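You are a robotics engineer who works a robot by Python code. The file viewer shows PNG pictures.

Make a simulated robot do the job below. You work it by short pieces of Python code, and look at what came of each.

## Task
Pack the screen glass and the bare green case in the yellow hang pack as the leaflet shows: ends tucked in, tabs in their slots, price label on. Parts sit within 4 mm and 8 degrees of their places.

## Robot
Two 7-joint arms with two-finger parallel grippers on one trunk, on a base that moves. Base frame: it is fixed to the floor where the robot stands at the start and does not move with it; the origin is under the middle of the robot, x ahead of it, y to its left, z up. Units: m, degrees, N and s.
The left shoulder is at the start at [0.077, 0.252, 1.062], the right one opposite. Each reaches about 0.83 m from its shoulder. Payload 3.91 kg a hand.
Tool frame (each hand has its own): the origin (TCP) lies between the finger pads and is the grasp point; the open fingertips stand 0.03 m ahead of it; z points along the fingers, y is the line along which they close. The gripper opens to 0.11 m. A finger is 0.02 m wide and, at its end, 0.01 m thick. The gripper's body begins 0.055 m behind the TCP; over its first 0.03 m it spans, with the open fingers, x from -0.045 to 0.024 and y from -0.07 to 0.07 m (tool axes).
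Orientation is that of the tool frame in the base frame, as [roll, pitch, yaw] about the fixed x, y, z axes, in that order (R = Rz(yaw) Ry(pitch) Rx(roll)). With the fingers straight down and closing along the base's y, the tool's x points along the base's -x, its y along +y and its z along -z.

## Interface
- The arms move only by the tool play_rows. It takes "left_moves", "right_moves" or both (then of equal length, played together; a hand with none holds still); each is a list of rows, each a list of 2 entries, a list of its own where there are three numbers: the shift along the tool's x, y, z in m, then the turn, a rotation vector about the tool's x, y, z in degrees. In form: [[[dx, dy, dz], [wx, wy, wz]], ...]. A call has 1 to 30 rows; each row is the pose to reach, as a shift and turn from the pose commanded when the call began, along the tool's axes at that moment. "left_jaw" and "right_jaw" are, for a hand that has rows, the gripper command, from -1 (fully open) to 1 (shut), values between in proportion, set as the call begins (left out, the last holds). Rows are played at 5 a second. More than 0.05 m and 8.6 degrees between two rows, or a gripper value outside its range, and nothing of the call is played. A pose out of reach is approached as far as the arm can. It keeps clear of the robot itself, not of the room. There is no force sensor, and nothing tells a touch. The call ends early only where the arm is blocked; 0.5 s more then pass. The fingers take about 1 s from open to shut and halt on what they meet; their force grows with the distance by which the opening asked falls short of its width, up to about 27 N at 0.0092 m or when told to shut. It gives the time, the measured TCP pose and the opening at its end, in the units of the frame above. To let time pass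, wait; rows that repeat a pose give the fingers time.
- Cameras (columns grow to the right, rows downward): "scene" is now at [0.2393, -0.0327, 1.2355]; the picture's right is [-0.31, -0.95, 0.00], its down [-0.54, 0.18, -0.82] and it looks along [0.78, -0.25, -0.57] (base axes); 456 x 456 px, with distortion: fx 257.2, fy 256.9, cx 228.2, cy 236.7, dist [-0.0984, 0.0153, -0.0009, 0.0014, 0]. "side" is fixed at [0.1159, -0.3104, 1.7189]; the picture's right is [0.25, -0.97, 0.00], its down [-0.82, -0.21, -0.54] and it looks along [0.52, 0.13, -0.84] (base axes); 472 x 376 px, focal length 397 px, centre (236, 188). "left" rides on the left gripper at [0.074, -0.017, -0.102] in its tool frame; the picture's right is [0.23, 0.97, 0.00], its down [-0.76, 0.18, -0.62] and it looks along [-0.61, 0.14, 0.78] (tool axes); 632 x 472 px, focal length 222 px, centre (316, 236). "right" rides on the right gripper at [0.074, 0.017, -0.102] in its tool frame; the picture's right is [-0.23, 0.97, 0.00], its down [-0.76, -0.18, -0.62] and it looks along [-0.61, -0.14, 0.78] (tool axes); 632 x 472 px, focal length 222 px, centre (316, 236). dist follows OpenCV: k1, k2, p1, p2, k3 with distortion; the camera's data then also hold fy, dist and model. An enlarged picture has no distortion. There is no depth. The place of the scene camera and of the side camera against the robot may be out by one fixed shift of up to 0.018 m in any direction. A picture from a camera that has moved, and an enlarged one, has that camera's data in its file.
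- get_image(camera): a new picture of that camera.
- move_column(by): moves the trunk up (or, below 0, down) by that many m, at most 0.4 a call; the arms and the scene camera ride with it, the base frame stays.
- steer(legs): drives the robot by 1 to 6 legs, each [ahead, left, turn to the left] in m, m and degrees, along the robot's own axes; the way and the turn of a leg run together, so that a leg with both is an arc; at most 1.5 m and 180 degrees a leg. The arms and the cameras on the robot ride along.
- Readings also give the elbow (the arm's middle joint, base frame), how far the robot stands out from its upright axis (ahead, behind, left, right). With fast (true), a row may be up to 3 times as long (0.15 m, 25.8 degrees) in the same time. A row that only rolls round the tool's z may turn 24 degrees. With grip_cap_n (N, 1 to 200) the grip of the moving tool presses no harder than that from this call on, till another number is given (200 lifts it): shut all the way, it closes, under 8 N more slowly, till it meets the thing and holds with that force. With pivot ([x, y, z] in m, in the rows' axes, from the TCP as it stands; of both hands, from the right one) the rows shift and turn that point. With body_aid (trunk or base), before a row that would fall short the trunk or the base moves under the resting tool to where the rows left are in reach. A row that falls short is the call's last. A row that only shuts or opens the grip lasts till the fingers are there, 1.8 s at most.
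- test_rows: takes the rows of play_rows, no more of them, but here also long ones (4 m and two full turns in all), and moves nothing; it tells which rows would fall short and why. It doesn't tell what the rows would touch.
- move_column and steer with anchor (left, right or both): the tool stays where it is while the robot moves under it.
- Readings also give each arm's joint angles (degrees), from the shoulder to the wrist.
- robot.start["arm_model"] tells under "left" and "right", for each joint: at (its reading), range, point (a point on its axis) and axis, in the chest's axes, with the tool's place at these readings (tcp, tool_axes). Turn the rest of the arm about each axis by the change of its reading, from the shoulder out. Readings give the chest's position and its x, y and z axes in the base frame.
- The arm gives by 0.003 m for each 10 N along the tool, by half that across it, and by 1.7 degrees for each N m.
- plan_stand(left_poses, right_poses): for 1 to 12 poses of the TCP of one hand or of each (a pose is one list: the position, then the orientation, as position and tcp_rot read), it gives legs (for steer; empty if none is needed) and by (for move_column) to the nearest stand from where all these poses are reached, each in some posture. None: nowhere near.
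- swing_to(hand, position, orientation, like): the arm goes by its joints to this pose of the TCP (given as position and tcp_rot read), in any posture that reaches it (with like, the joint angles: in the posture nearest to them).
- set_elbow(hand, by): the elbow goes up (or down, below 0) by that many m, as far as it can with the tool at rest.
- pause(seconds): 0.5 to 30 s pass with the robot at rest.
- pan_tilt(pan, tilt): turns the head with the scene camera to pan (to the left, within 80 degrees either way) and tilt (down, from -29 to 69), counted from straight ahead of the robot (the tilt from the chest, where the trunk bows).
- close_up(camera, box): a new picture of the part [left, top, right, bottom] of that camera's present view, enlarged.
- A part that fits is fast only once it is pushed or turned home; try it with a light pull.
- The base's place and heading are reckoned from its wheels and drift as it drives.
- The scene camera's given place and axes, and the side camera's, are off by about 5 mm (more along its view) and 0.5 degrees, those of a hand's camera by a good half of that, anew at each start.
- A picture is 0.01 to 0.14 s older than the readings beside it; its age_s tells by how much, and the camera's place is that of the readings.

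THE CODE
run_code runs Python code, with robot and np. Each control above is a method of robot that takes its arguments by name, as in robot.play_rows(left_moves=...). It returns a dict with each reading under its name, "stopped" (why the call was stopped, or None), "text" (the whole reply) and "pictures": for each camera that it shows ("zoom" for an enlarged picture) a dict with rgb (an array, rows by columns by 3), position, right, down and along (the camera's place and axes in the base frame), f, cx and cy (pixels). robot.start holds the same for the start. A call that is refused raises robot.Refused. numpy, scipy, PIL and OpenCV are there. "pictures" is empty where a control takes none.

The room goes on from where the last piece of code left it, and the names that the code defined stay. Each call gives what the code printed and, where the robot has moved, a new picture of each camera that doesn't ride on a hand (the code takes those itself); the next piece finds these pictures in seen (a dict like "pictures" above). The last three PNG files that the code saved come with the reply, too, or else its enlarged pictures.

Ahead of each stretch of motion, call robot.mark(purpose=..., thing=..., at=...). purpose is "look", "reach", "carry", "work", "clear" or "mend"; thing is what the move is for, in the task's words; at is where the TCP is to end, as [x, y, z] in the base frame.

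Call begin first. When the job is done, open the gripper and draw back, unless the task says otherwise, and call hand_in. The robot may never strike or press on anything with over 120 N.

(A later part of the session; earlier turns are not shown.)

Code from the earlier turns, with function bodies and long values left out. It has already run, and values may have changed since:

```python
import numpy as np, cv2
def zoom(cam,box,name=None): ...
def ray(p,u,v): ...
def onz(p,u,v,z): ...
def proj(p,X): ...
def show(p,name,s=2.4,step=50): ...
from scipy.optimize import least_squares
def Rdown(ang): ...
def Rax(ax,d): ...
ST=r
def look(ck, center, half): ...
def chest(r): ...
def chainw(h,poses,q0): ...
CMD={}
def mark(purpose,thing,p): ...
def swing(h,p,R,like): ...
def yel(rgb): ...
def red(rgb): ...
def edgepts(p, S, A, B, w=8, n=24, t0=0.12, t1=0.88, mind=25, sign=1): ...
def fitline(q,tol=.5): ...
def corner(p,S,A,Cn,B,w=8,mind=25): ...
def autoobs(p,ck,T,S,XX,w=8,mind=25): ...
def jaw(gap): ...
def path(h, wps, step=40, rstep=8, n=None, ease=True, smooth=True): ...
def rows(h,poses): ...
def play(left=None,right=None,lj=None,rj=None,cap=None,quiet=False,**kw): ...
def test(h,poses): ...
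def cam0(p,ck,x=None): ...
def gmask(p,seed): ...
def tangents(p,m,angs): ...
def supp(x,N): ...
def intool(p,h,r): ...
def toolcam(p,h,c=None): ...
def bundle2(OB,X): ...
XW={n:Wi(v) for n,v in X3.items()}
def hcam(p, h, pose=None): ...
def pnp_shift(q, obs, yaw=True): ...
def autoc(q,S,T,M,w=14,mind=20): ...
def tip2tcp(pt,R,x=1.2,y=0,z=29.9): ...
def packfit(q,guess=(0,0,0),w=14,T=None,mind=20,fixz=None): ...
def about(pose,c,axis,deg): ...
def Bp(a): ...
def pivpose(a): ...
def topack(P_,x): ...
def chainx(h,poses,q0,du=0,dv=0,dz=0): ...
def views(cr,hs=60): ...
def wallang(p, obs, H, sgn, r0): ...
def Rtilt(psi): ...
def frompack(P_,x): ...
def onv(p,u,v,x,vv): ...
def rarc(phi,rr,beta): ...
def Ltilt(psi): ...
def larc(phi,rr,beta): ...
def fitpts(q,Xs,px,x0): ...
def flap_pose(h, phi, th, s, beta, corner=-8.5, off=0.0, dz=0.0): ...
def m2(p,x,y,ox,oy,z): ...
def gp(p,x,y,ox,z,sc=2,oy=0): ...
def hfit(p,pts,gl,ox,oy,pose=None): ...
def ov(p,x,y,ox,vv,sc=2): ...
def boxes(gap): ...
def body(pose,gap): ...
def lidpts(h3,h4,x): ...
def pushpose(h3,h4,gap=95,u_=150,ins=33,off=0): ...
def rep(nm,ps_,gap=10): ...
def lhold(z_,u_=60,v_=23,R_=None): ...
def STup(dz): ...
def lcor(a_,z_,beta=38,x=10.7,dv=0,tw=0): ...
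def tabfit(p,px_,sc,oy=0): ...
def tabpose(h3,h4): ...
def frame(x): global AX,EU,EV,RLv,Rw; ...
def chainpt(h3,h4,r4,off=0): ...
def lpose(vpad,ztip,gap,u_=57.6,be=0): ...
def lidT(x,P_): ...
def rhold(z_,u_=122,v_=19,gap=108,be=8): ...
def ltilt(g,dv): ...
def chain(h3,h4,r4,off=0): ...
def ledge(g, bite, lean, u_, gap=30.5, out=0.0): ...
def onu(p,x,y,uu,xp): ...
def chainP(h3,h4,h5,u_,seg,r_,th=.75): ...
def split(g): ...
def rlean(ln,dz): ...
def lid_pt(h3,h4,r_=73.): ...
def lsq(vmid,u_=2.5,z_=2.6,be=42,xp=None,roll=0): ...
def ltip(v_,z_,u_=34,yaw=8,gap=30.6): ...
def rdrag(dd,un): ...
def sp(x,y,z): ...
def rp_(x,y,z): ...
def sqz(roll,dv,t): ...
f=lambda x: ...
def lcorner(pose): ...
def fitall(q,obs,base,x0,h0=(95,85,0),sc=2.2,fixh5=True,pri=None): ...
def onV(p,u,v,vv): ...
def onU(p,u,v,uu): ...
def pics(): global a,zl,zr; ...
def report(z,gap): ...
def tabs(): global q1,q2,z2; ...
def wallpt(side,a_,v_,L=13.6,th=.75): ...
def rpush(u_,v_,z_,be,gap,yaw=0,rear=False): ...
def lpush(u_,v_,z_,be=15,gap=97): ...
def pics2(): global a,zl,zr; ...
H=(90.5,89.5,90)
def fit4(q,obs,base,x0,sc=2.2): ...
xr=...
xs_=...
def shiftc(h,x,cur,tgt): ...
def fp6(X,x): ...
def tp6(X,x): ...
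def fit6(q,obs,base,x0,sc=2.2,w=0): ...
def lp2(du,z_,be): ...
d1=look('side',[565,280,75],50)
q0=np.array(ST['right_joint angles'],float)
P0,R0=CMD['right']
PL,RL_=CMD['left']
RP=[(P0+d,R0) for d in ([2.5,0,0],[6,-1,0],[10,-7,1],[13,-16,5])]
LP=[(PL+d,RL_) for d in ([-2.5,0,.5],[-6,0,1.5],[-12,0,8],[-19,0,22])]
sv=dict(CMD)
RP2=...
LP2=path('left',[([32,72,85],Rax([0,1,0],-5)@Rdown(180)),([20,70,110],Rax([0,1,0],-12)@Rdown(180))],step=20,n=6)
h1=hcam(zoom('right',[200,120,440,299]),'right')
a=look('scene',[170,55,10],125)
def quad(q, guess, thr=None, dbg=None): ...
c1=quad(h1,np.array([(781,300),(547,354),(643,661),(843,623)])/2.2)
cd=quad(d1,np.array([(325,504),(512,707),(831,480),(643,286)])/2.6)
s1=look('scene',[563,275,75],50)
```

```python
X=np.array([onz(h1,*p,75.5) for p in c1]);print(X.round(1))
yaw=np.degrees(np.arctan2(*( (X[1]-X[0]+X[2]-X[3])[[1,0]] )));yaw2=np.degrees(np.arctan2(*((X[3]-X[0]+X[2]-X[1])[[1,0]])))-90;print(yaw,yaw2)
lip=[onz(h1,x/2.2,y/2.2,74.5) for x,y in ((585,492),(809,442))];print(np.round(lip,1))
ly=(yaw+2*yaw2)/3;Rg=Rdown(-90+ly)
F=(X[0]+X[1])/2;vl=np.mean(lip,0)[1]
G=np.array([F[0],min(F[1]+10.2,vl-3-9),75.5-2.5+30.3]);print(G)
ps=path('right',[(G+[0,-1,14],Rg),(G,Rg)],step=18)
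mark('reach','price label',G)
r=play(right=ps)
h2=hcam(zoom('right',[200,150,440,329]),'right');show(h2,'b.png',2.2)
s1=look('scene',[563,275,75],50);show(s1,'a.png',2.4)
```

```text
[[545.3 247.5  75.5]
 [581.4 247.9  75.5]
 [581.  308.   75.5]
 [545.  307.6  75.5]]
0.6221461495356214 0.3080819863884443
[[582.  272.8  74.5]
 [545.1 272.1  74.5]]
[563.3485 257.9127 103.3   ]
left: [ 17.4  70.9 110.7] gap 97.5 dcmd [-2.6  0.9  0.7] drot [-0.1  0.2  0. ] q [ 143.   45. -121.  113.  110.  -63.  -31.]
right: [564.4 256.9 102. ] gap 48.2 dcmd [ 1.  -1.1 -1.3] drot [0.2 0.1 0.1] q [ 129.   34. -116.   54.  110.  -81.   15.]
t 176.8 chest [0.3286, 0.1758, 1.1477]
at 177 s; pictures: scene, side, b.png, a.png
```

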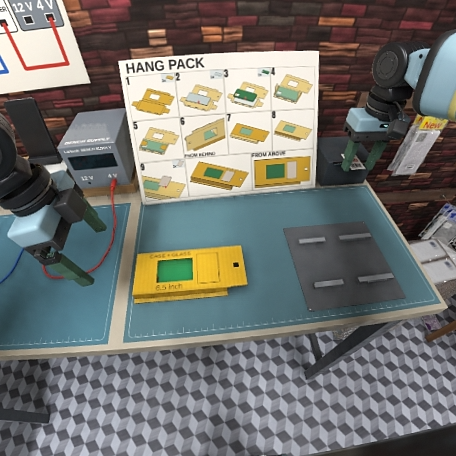

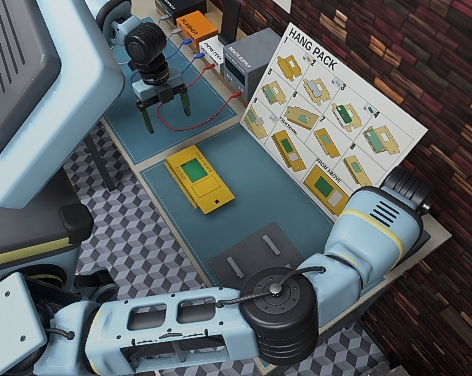

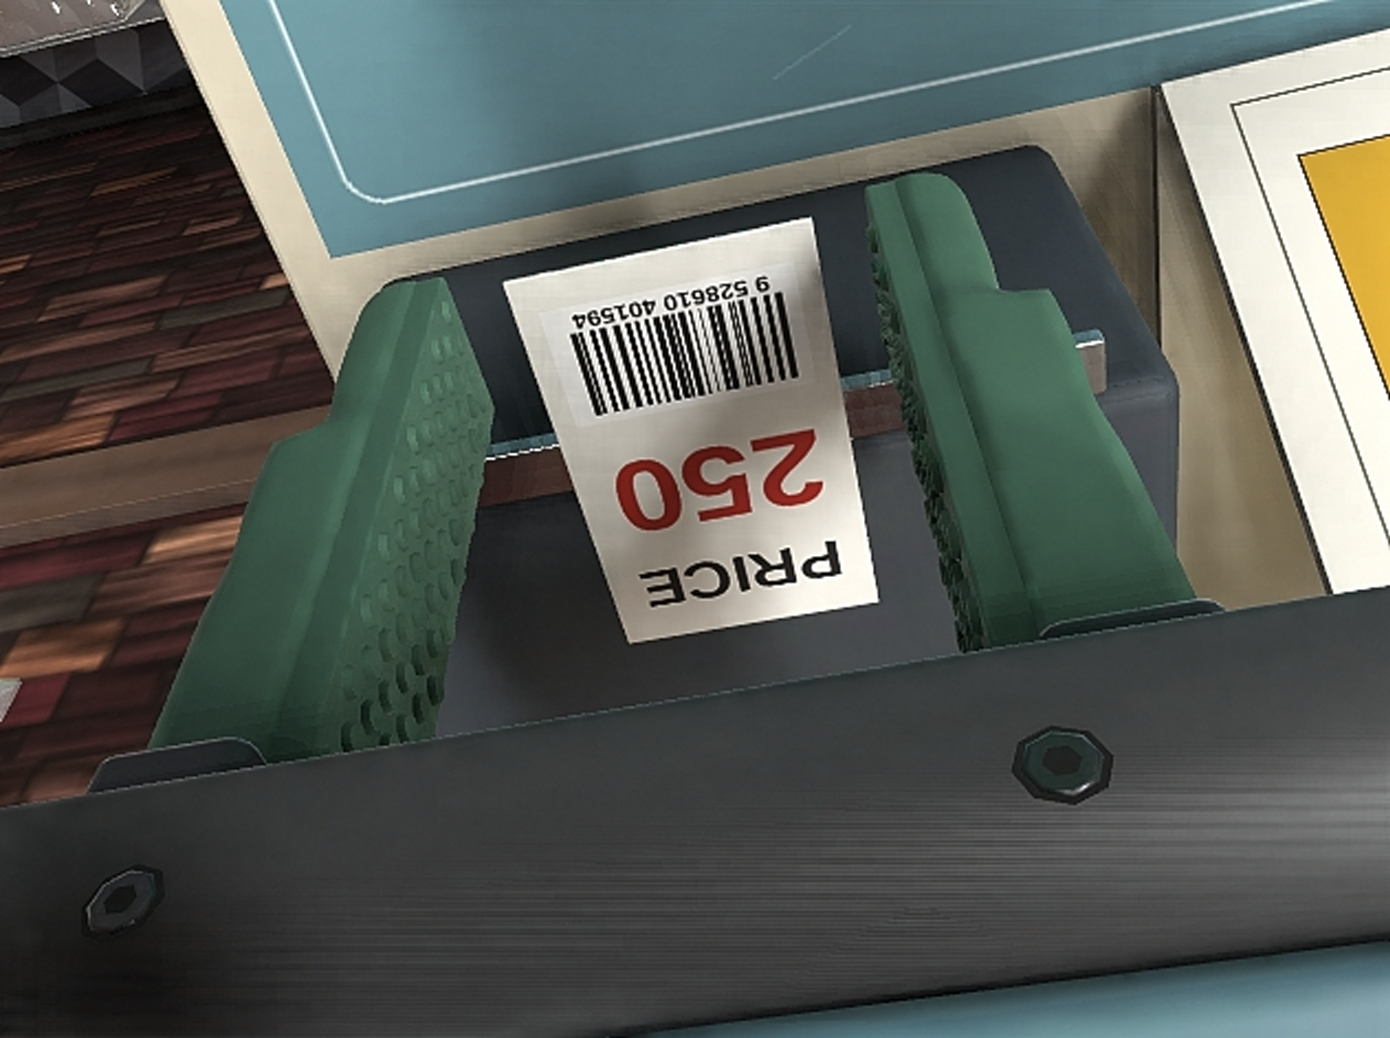

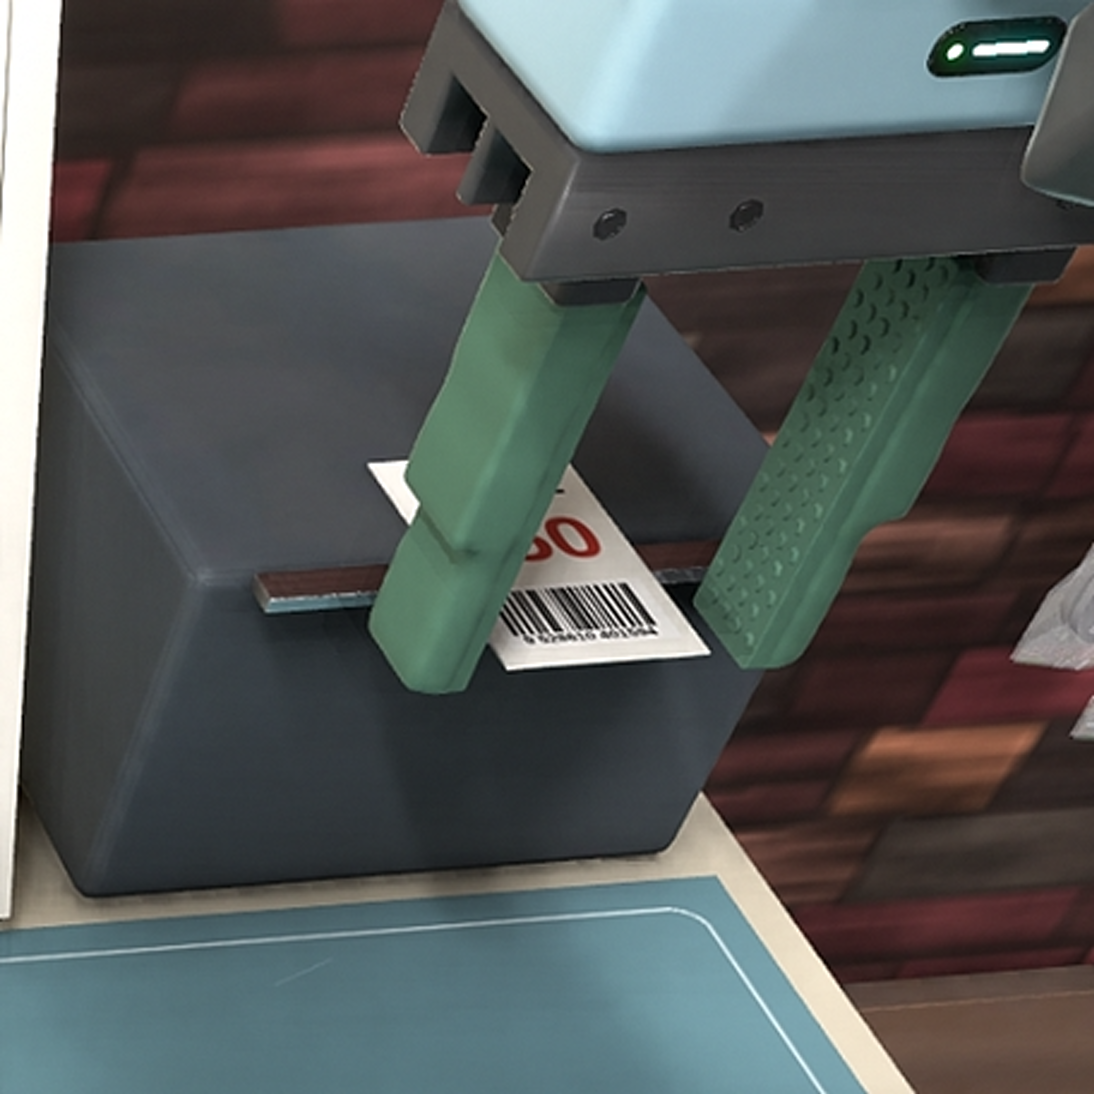

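```python
c2=quad(h2,np.array([(811,217),(503,280),(629,643),(878,602)])/2.2)
LM=np.array([[-18,-30,0],[18,-30,0],[18,30,0],[-18,30,0.]])
def labfit(q,cs,x0,full=False):
    def f(x):
        R_=Rax([0,0,1],x[3])@(Rax([1,0,0],x[4])@Rax([0,1,0],x[5]) if full else np.eye(3))
        return (proj(q,LM@R_.T+x[:3])-cs).ravel()
    s=least_squares(f,list(x0)+([0,0] if full else []));print(np.round(s.x,2),'res',np.abs(s.fun).max().round(2));return s.x
labfit(h1,c1,[563,278,75,0]);lb=labfit(h2,c2,[563,278,75,0]);labfit(h2,c2,[563,278,75,0],True)
print(CMD['right'][0],CMD['right'][0][2]-30.3)
# the two views: pad tip corner and label corner
for nm,ph,psx in (('pad R front',(444,277),(744,669)),('pad R rear',(493,410),(694,604)),('lab FR',c2[1]*2.2,(711,654)),('lab FL',c2[0]*2.2,(506,671)),('lab RL',c2[3]*2.2,(367,464))):
    o1,d1_=ray(h2,ph[0]/2.2,ph[1]/2.2);o2,d2_=ray(s1,psx[0]/2.4,psx[1]/2.4)
    t=np.linalg.lstsq(np.stack([d1_,-d2_],1),o2-o1,rcond=None)[0];print(nm,(o1+d1_*t[0]).round(1),(o2+d2_*t[1]).round(1))
```

```text
[563.15 277.6   75.79   0.38] res 0.26
[563.1  277.92  76.     0.24] res 0.18
[563.08 277.82  76.16   0.21  -0.17  -0.13] res 0.04
[563.3485 257.9127 103.3   ] 73.0
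pad R front [589.1 248.7  70.8] [590.5 247.3  70.5]
pad R rear [589.4 268.6  70.4] [591.  266.7  69.8]
lab FR [581.7 248.8  74.5] [583.  247.4  74.2]
lab FL [545.2 248.4  75. ] [546.5 246.8  74.2]
lab RL [545.  307.5  76.3] [545.6 306.2  75.1]
at 177 s; pictures: none, as the robot has not moved
```

```python
G,Rg=CMD['right']
mark('work','price label',G+[0,-12,10])
r=play(right=[(G,Rg)],rj=1,cap=7.5)
if 31<ST['right_finger_gap']*1000<38:
    r=play(right=[(G+d,Rg) for d in ([0,-1.5,1],[0,-5,4],[0,-12,10])])
h3=hcam(zoom('right',[200,150,440,329]),'right');show(h3,'b.png',2.2)
s1=look('scene',[563,275,75],50);show(s1,'a.png',2.4)
```

```text
left: [ 17.3  70.9 110.7] gap 97.5 dcmd [-2.7  0.9  0.7] drot [-0.1  0.2  0. ] q [ 143.   45. -121.  113.  110.  -63.  -31.]
right: [564.1 256.8 101.8] gap 35.5 dcmd [ 0.8 -1.1 -1.5] drot [0.2 0.2 0.1] q [ 129.   34. -116.   54.  110.  -81.   15.]
t 177.9 chest [0.3287, 0.1759, 1.1477]
left: [ 17.3  70.8 110.6] gap 97.5 dcmd [-2.7  0.8  0.6] drot [-0.1  0.2  0. ] q [ 143.   45. -121.  113.  110.  -63.  -31.]
right: [563.1 246.2 114.8] gap 35.5 dcmd [-0.2  0.2  1.5] drot [0.2 0.1 0.1] q [ 131.   37. -116.   59.  109.  -81.   18.]
t 179.0 chest [0.3286, 0.1759, 1.1477]
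at 179 s; pictures: scene, side, b.png, a.png
```

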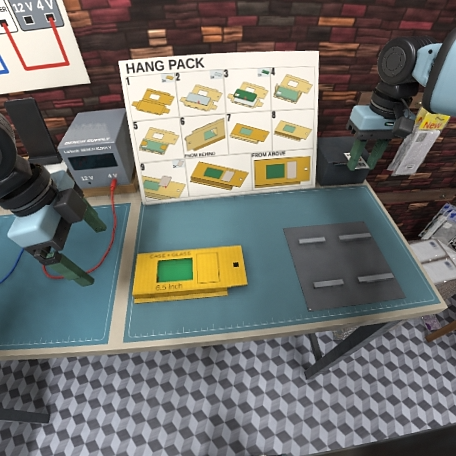

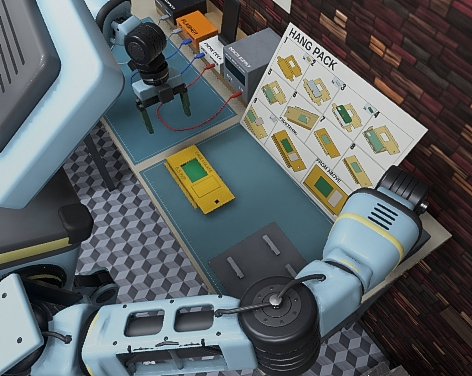

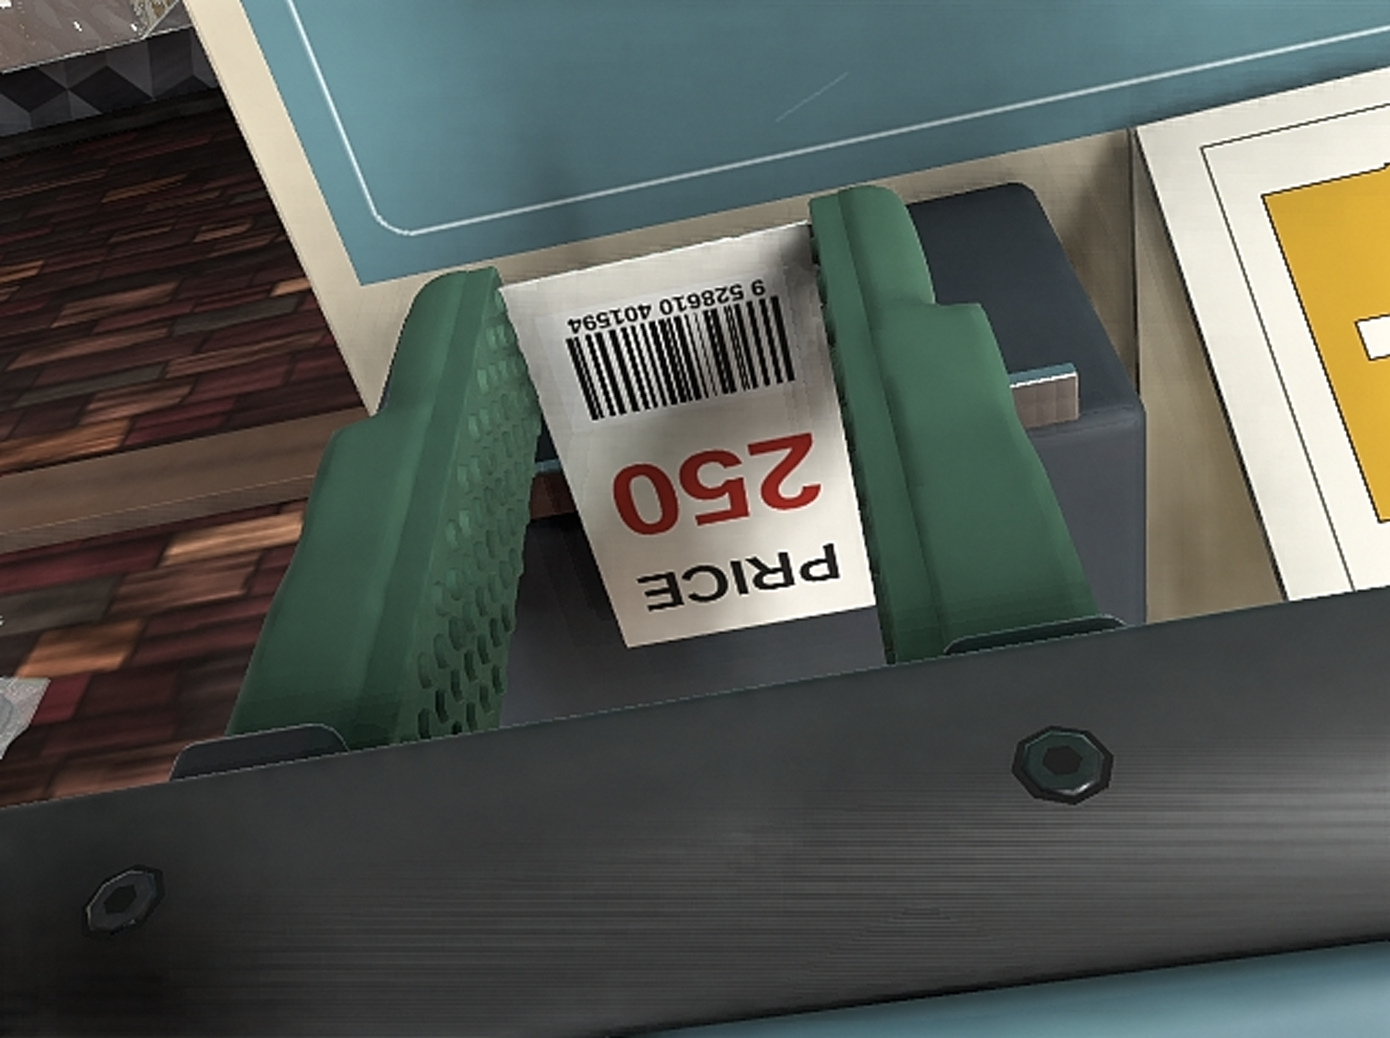

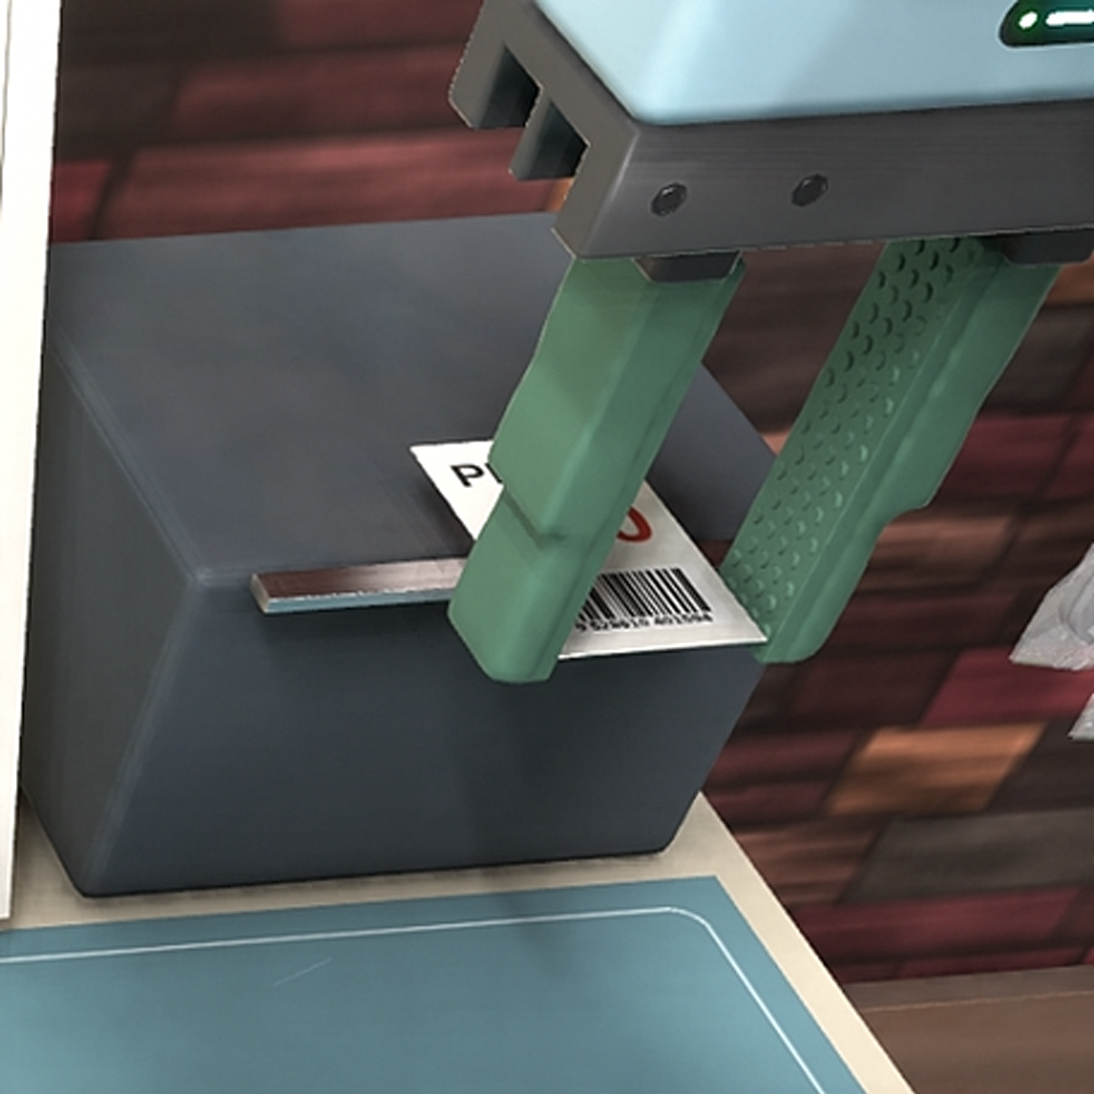

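```python
c3=quad(h3,np.array([(808,222),(499,286),(626,647),(876,605)])/2.2);print(c3*2.2)
c3m=np.array([(808,221.5),(499,285.5),(626,647),(876.5,604.5)])/2.2
lb=labfit(h3,c3m,[563,266,86,0],True)
P_,R_=CMD['right'];lab_t=R_.T@(lb[:3]-P_);labR_t=R_.T@Rax([0,0,1],lb[3]);print(lab_t)
xs_=fit4(a,[((.5,1,0),(181,403)),((202.3,1,.3),(1060,328)),((202.3,1,85.6),(1115,658)),((41.7,1,66.3),(343,648)),((41.7,1,18.4),(357,458)),((107.4,1,18.4),(653,433)),((107.4,1,66.3),(657,619))],[(XW['base_FL'],(148,828)),(XW['base_FR'],(953,750))],xs_,2.6)
RC=chainP(*H,134.7,1,42.7,-.75);T=frompack(RC,xs_*[1,1,0,1]);print(RC,T)
Rp=Rax([0,0,1],xs_[3])@labR_t.T
Ph=T+[0,1.5,13]-Rp@lab_t;print(Ph)
ps=path('right',[([530,195,122],Rp),([300,75,100],Rp),(Ph+[8,3,14],Rp),(Ph,Rp)],step=45)
print(len(ps));test('right',ps)
mark('carry','price label',Ph-[0,0,10])
r=play(right=ps)
h4=hcam(zoom('right',[200,150,440,329]),'right');show(h4,'b.png',2.2)
a=look('scene',[200,55,18],75);show(a,'a.png',2.4)
```

```text
[[804.1975 219.6627]
 [497.4728 286.1457]
 [625.541  646.9366]
 [875.0756 603.6471]]
[563.42 266.23  86.49   0.21  -0.13  -0.15] res 0.17
[-20.3182  -0.2156  26.8098]
[74.04 13.24 -0.37 -0.32] res 1.0
[134.7     50.1543  18.1994] [208.7446  63.1102  18.1994]
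[208.4889  44.2925  58.0092]
11
every row is in reach
left: [ 17.5  70.7 110.5] gap 97.5 dcmd [-2.5  0.7  0.5] drot [-0.1  0.2  0. ] q [ 143.   45. -121.  113.  110.  -63.  -31.]
right: [210.   43.6  59.3] gap 35.5 dcmd [ 1.5 -0.7  1.3] drot [-0.  -0.   0.2] q [ 135.   10. -116.  102.  104.  -65.   85.]
t 181.8 chest [0.3267, 0.176, 1.1496]
at 182 s; pictures: scene, side, b.png, a.png
```

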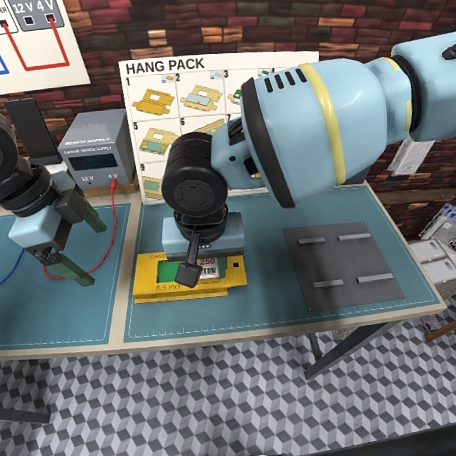

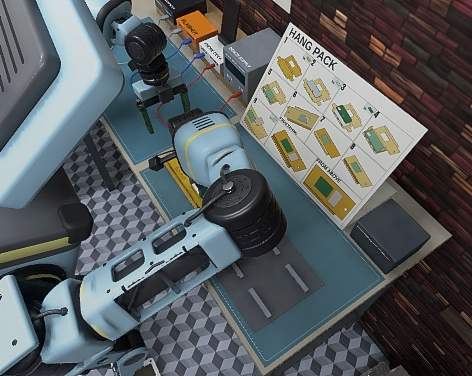

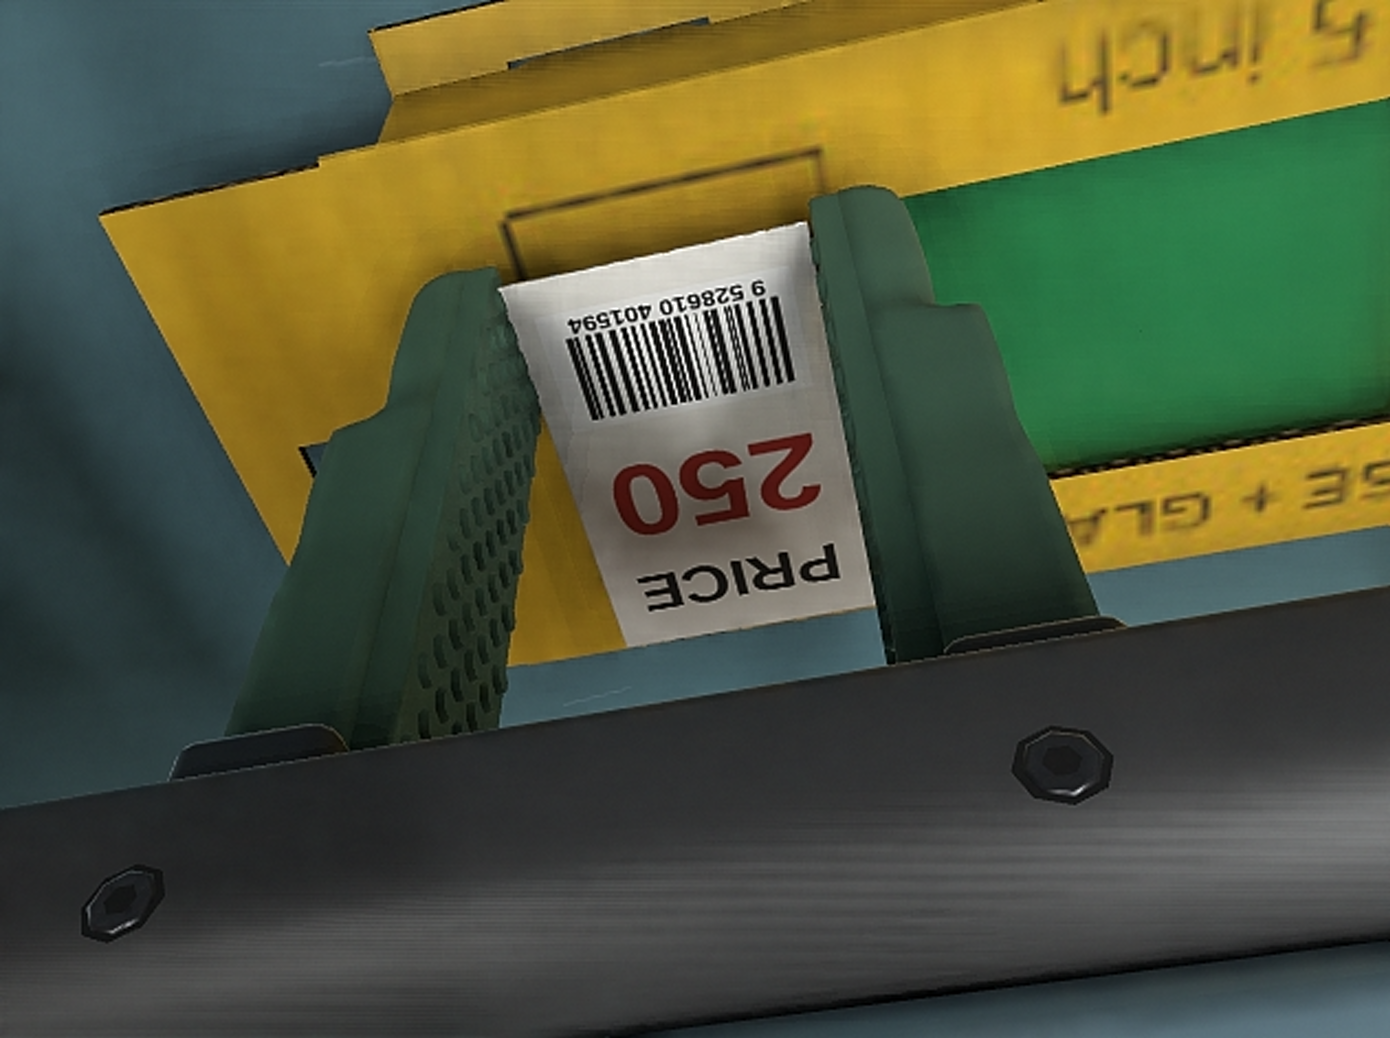

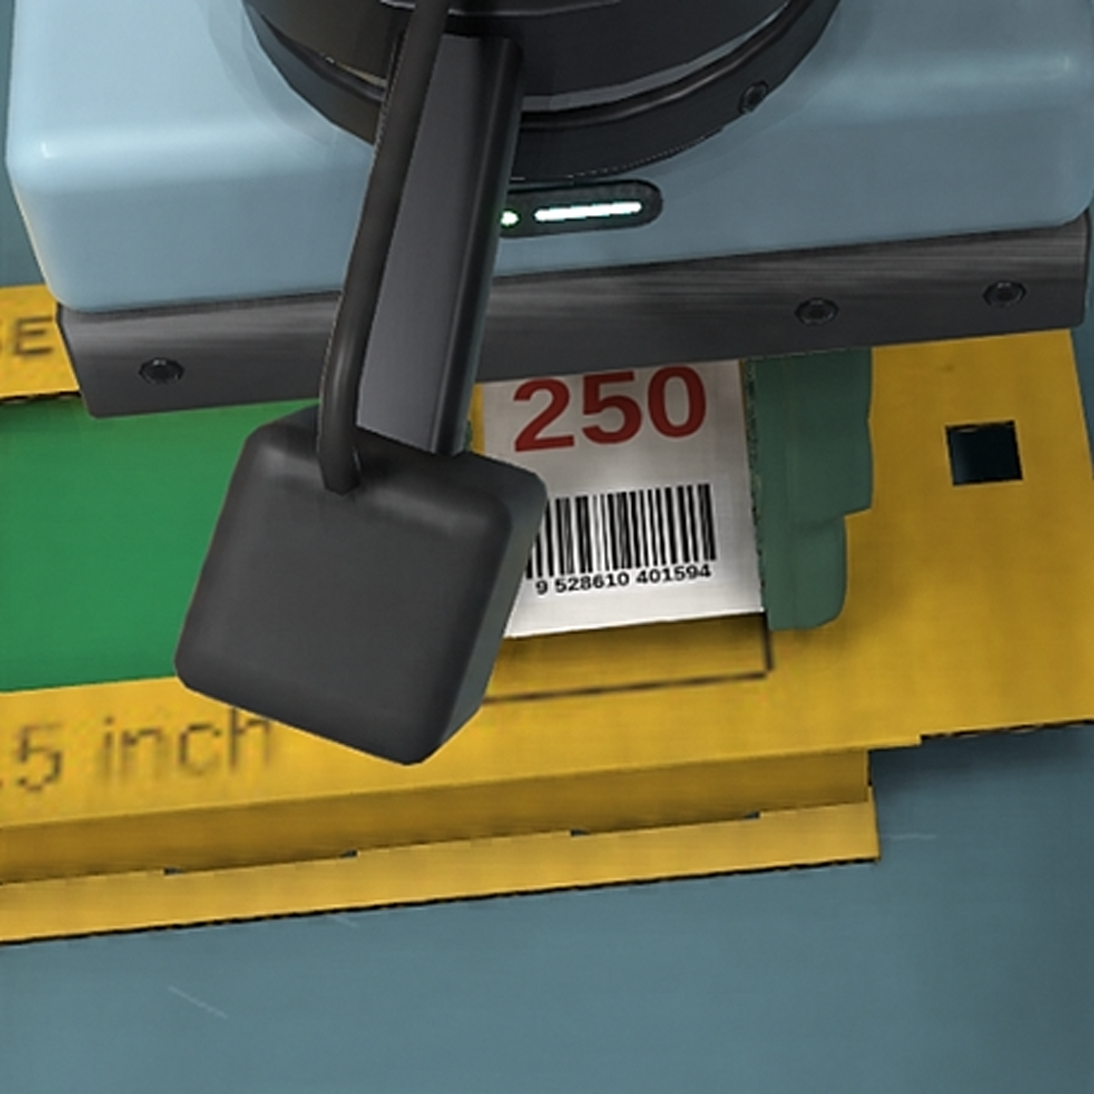

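```python
xr=fit4(h4,[((202.3,1,85.6),(100,215)),((153.95,1,74.4),(506,217)),((115.5,1,74.4),(818,150))],[(XW['base_FR'],(370,33)),([151.6,5.1,1.45],(508,64)),([125.7,5.1,1.45],(707,17))],xs_)
zt=frompack(RC,xr)[2]
for px in ((520,666),(1389,527),(905,197),(1389,98),(1056,477),(506,217),(818,150)): print(px,topack(onz(h4,px[0]/2.2,px[1]/2.2,zt),xr))
print(chainP(*H,0,1,0,-.75),chainP(*H,0,1,66.3,-.75),chainP(*H,0,1,18.4,-.75),chainP(*H,0,1,74.4,-.75))
lc=CMD['right'][0]+CMD['right'][1]@lab_t;print('label in pack',topack(lc,xr),'target',RC)
# scene check: label's front right corner against the rectangle's
print(topack(onz(a,763/2.4,611/2.4,topack(lc,xr)[2]),xs_*[1,1,0,1]),topack(onz(a,770/2.4,674/2.4,18.2),xs_*[1,1,0,1]))
```

```text
[72.89 15.11 -0.72 -0.58] res 1.6
(520, 666) [175.   93.8  18.2]
(1389, 527) [42.2 94.1 18.2]
(905, 197) [105.9  26.3  18.2]
(1389, 98) [49.9 26.3 18.2]
(1056, 477) [89.6 73.9 18.2]
(506, 217) [154.   18.2  18.2]
(818, 150) [115.3  18.1  18.2]
[ 0.     92.8543 18.1994] [ 0.     26.5543 18.1994] [ 0.     74.4543 18.1994] [ 0.     18.4543 18.1994]
label in pack [135.9  50.   31.9] target [134.7     50.1543  18.1994]
[153.9  19.9  31.9] [154.3  17.9  18.2]
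at 182 s; pictures: none, as the robot has not moved
```

```python
P_,R_=CMD['right'];Pl=P_+[-1.0,-.1,-9.8];Rl=Rax([0,0,1],-.15)@R_
mark('carry','price label',Pl)
r=play(right=[(Pl+[0,0,5],Rl),(Pl+[0,0,1.5],Rl),(Pl,Rl)])
h5=hcam(zoom('right',[200,150,440,329]),'right');show(h5,'b.png',2.2)
```

```text
left: [ 17.6  70.7 110.6] gap 97.5 dcmd [-2.4  0.7  0.6] drot [-0.1  0.2  0. ] q [ 143.   45. -121.  113.  110.  -63.  -31.]
right: [209.   43.7  48.9] gap 35.5 dcmd [ 1.5 -0.5  0.7] drot [ 0.1 -0.   0.3] q [ 134.   10. -116.  102.  103.  -64.   85.]
t 182.6 chest [0.3266, 0.176, 1.1496]
at 183 s; pictures: scene, side, b.png
```

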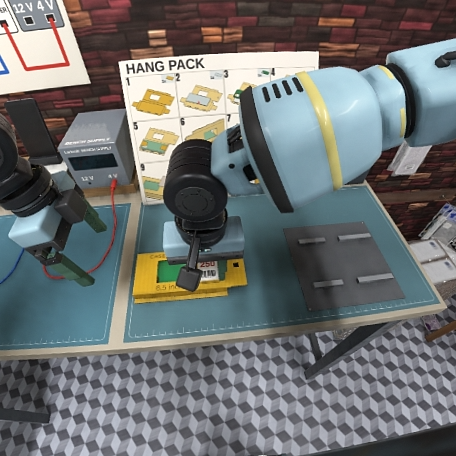

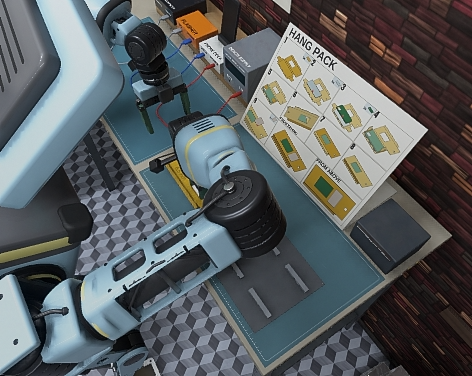

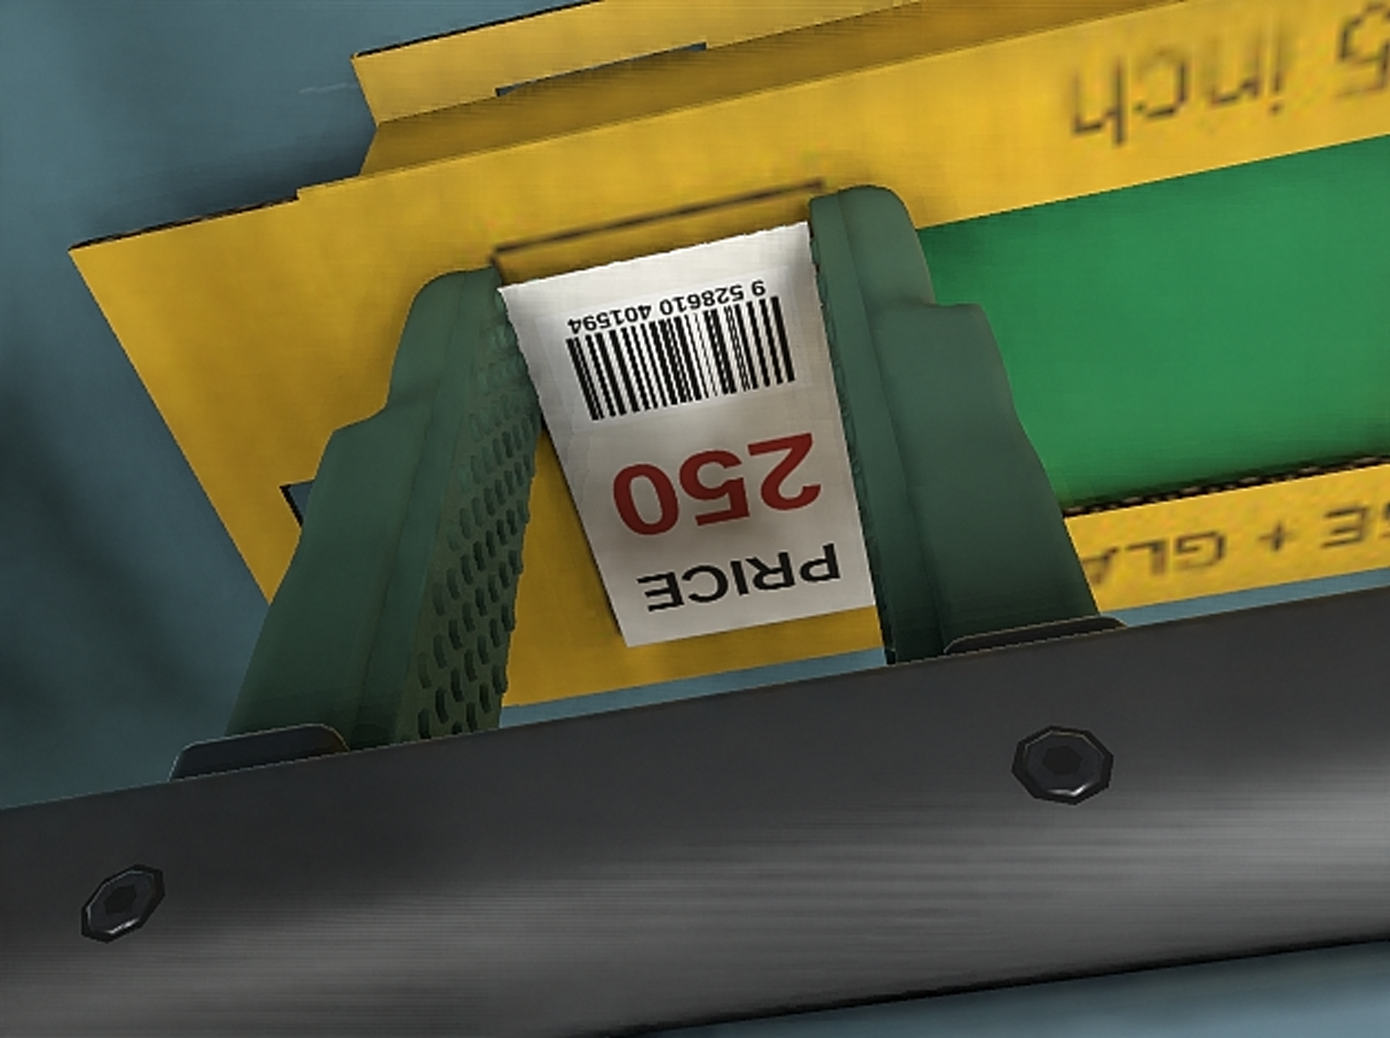

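```python
xr=fit4(h5,[((202.3,1,85.6),(68,249)),((153.95,1,74.4),(495,251)),((115.5,1,74.4),(823,183))],[(XW['base_FR'],(352,57)),([151.6,5.1,1.45],(497,90)),([125.7,5.1,1.45],(705,44))],xr)
lc=topack(CMD['right'][0]+CMD['right'][1]@lab_t,xr);print('label in pack',lc)
if abs(lc[0]-134.7)<1.2 and abs(lc[1]-49.9)<1.2 and lc[2]<23:
    mark('clear','price label',Pl+[0,4,9])
    r=play(right=[(Pl,Rl),(Pl+[0,0,2],Rl),(Pl+[0,4,9],Rl)],rj=jaw(44))
h6=hcam(zoom('right',[200,150,440,329]),'right');show(h6,'b.png',2.2)
a=look('scene',[200,55,18],75);show(a,'a.png',2.4)
```

```text
[72.41 15.11 -1.17 -0.91] res 1.8
label in pack [135.4  50.2  22.6]
left: [ 17.6  70.8 110.5] gap 97.5 dcmd [-2.4  0.8  0.5] drot [-0.1  0.2  0. ] q [ 143.   45. -121.  113.  110.  -63.  -31.]
right: [208.7  47.7  56.5] gap 43.5 dcmd [ 1.2 -0.5 -0.7] drot [0.1 0.1 0. ] q [ 134.   10. -116.  101.  104.  -65.   84.]
t 183.8 chest [0.3267, 0.1759, 1.1495]
at 184 s; pictures: scene, side, b.png, a.png
```

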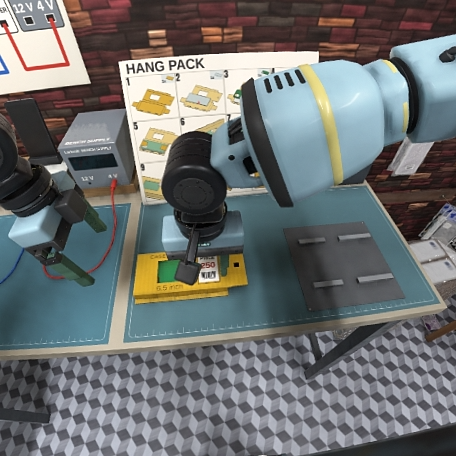

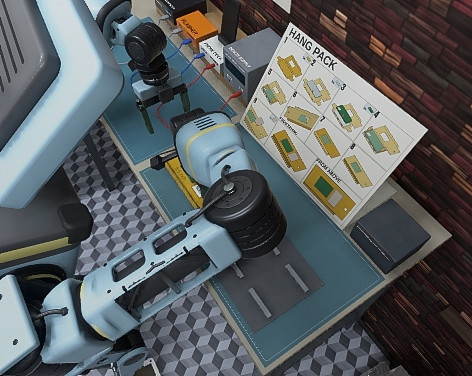

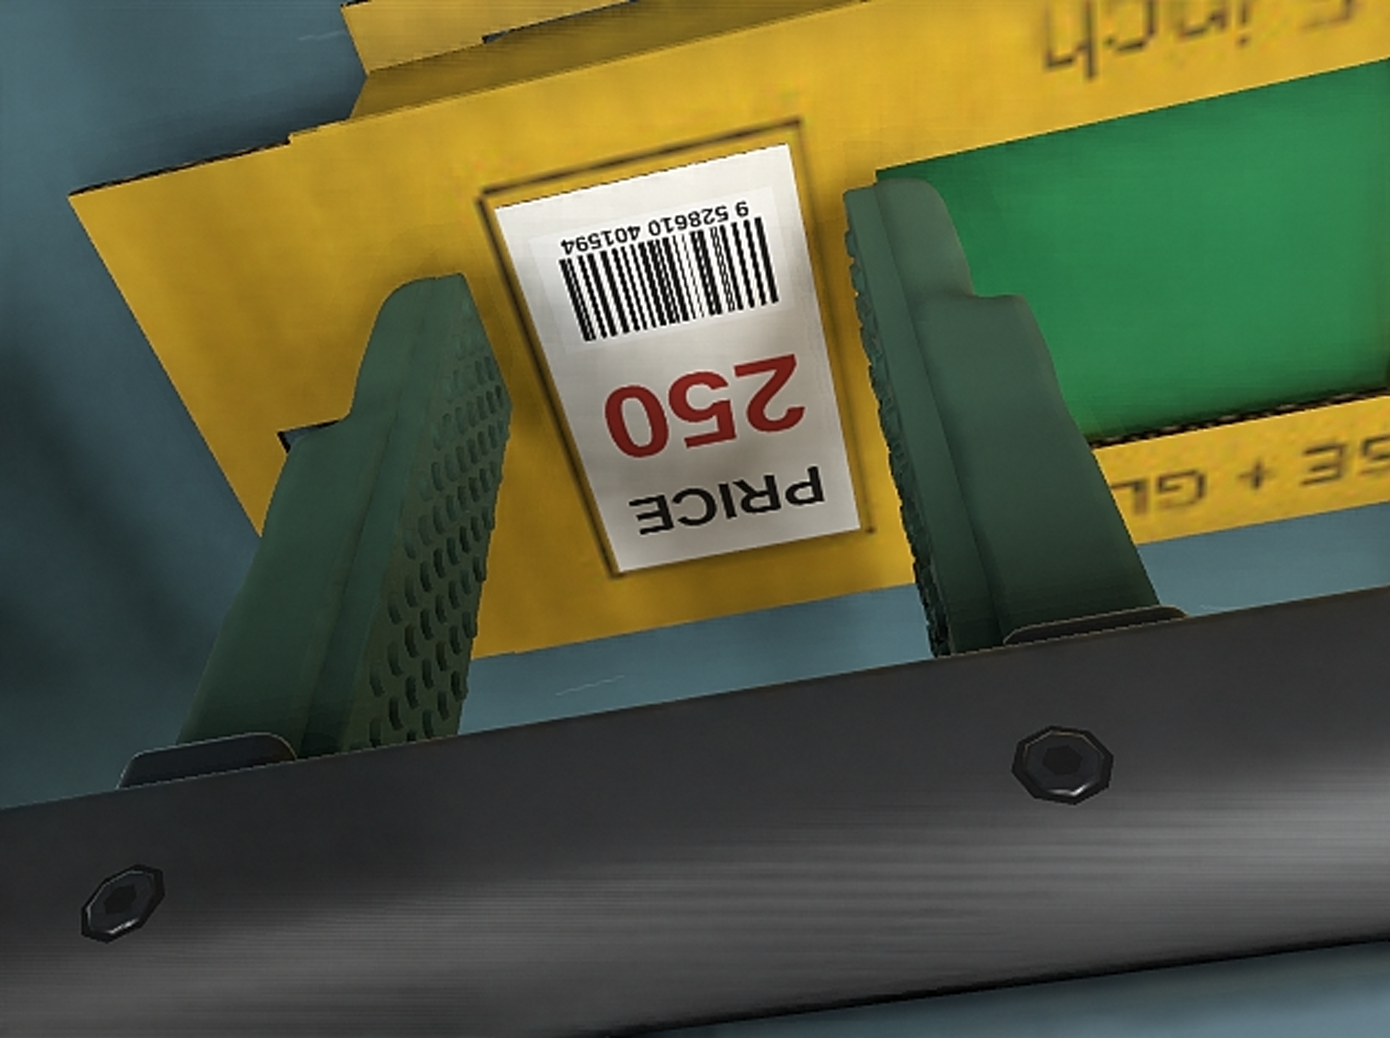

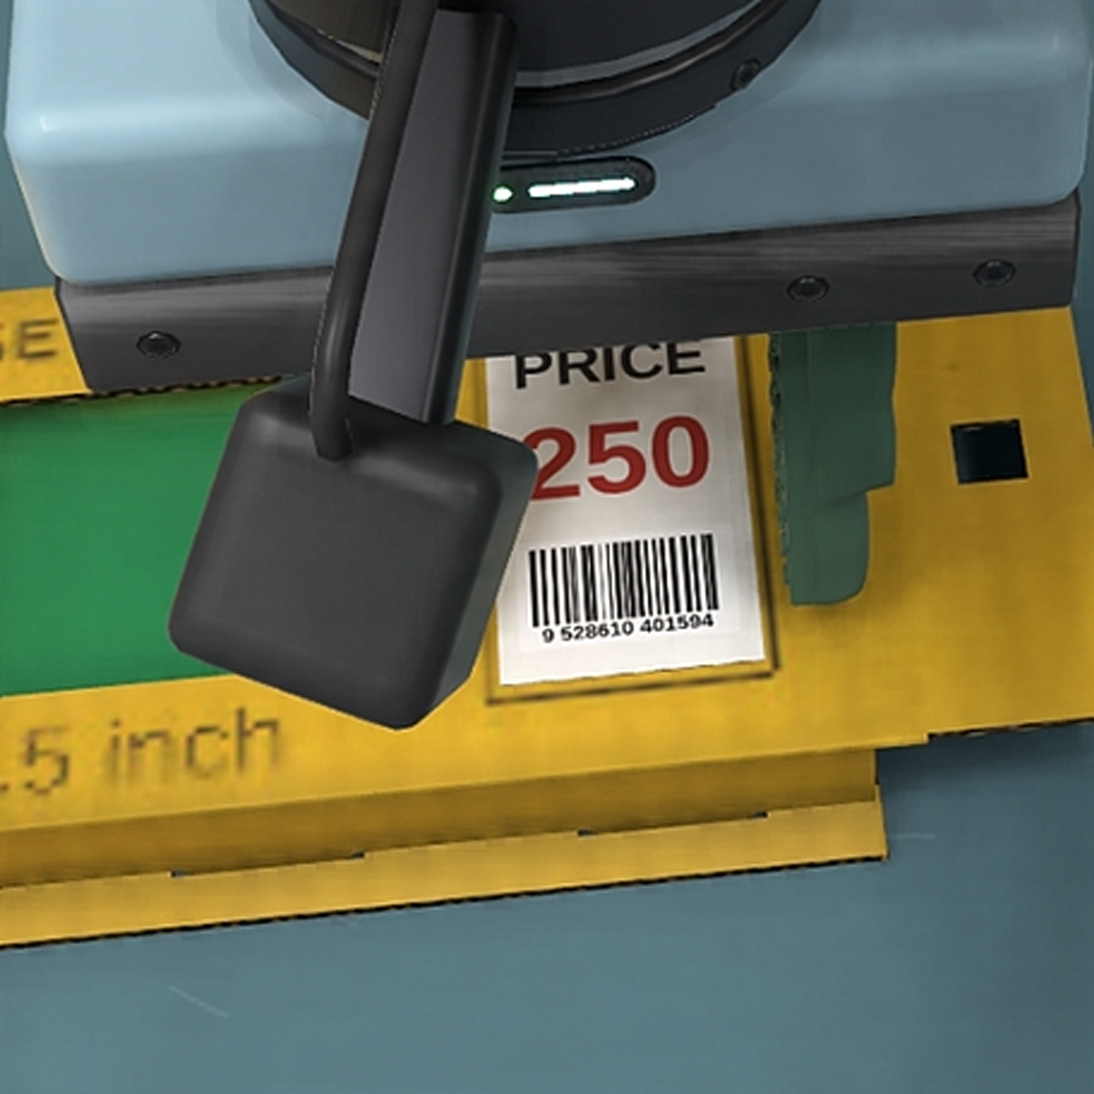

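```python
u0=208.2;rw=[]
def dab(v_): return [([u0,v_,52],Rl),([u0,v_,47.5],Rl),([u0,v_,44.8],Rl),([u0,v_,44.8],Rl),([u0,v_,51.5],Rl)]
rw=[([u0,48.2,55.5],Rl),([u0,48.2,54],Rl)]+dab(48.2)+[([u0,57,54.5],Rl)]+dab(65.6)+[([u0,74,54.5],Rl)]+dab(83)+[([u0,83,57],Rl)]
rw=[(np.array(p,float),R) for p,R in rw]
mark('work','price label',[u0,83,45])
r=play(right=rw,rj=1,cap=200)
h6=hcam(zoom('right',[170,70,490,309]),'right');show(h6,'b.png',2.2)
```

```text
left: [ 17.5  70.7 110.7] gap 97.5 dcmd [-2.5  0.7  0.7] drot [-0.1  0.2  0. ] q [ 142.   45. -121.  113.  109.  -62.  -31.]
right: [210.6  82.3  57.1] gap 0.0 dcmd [ 2.4 -0.7  0.1] drot [0.1 0.1 0. ] q [ 131.    9. -115.   93.  104.  -67.   78.]
t 188.2 chest [0.3261, 0.1771, 1.1525]
at 188 s; pictures: scene, side, b.png
```

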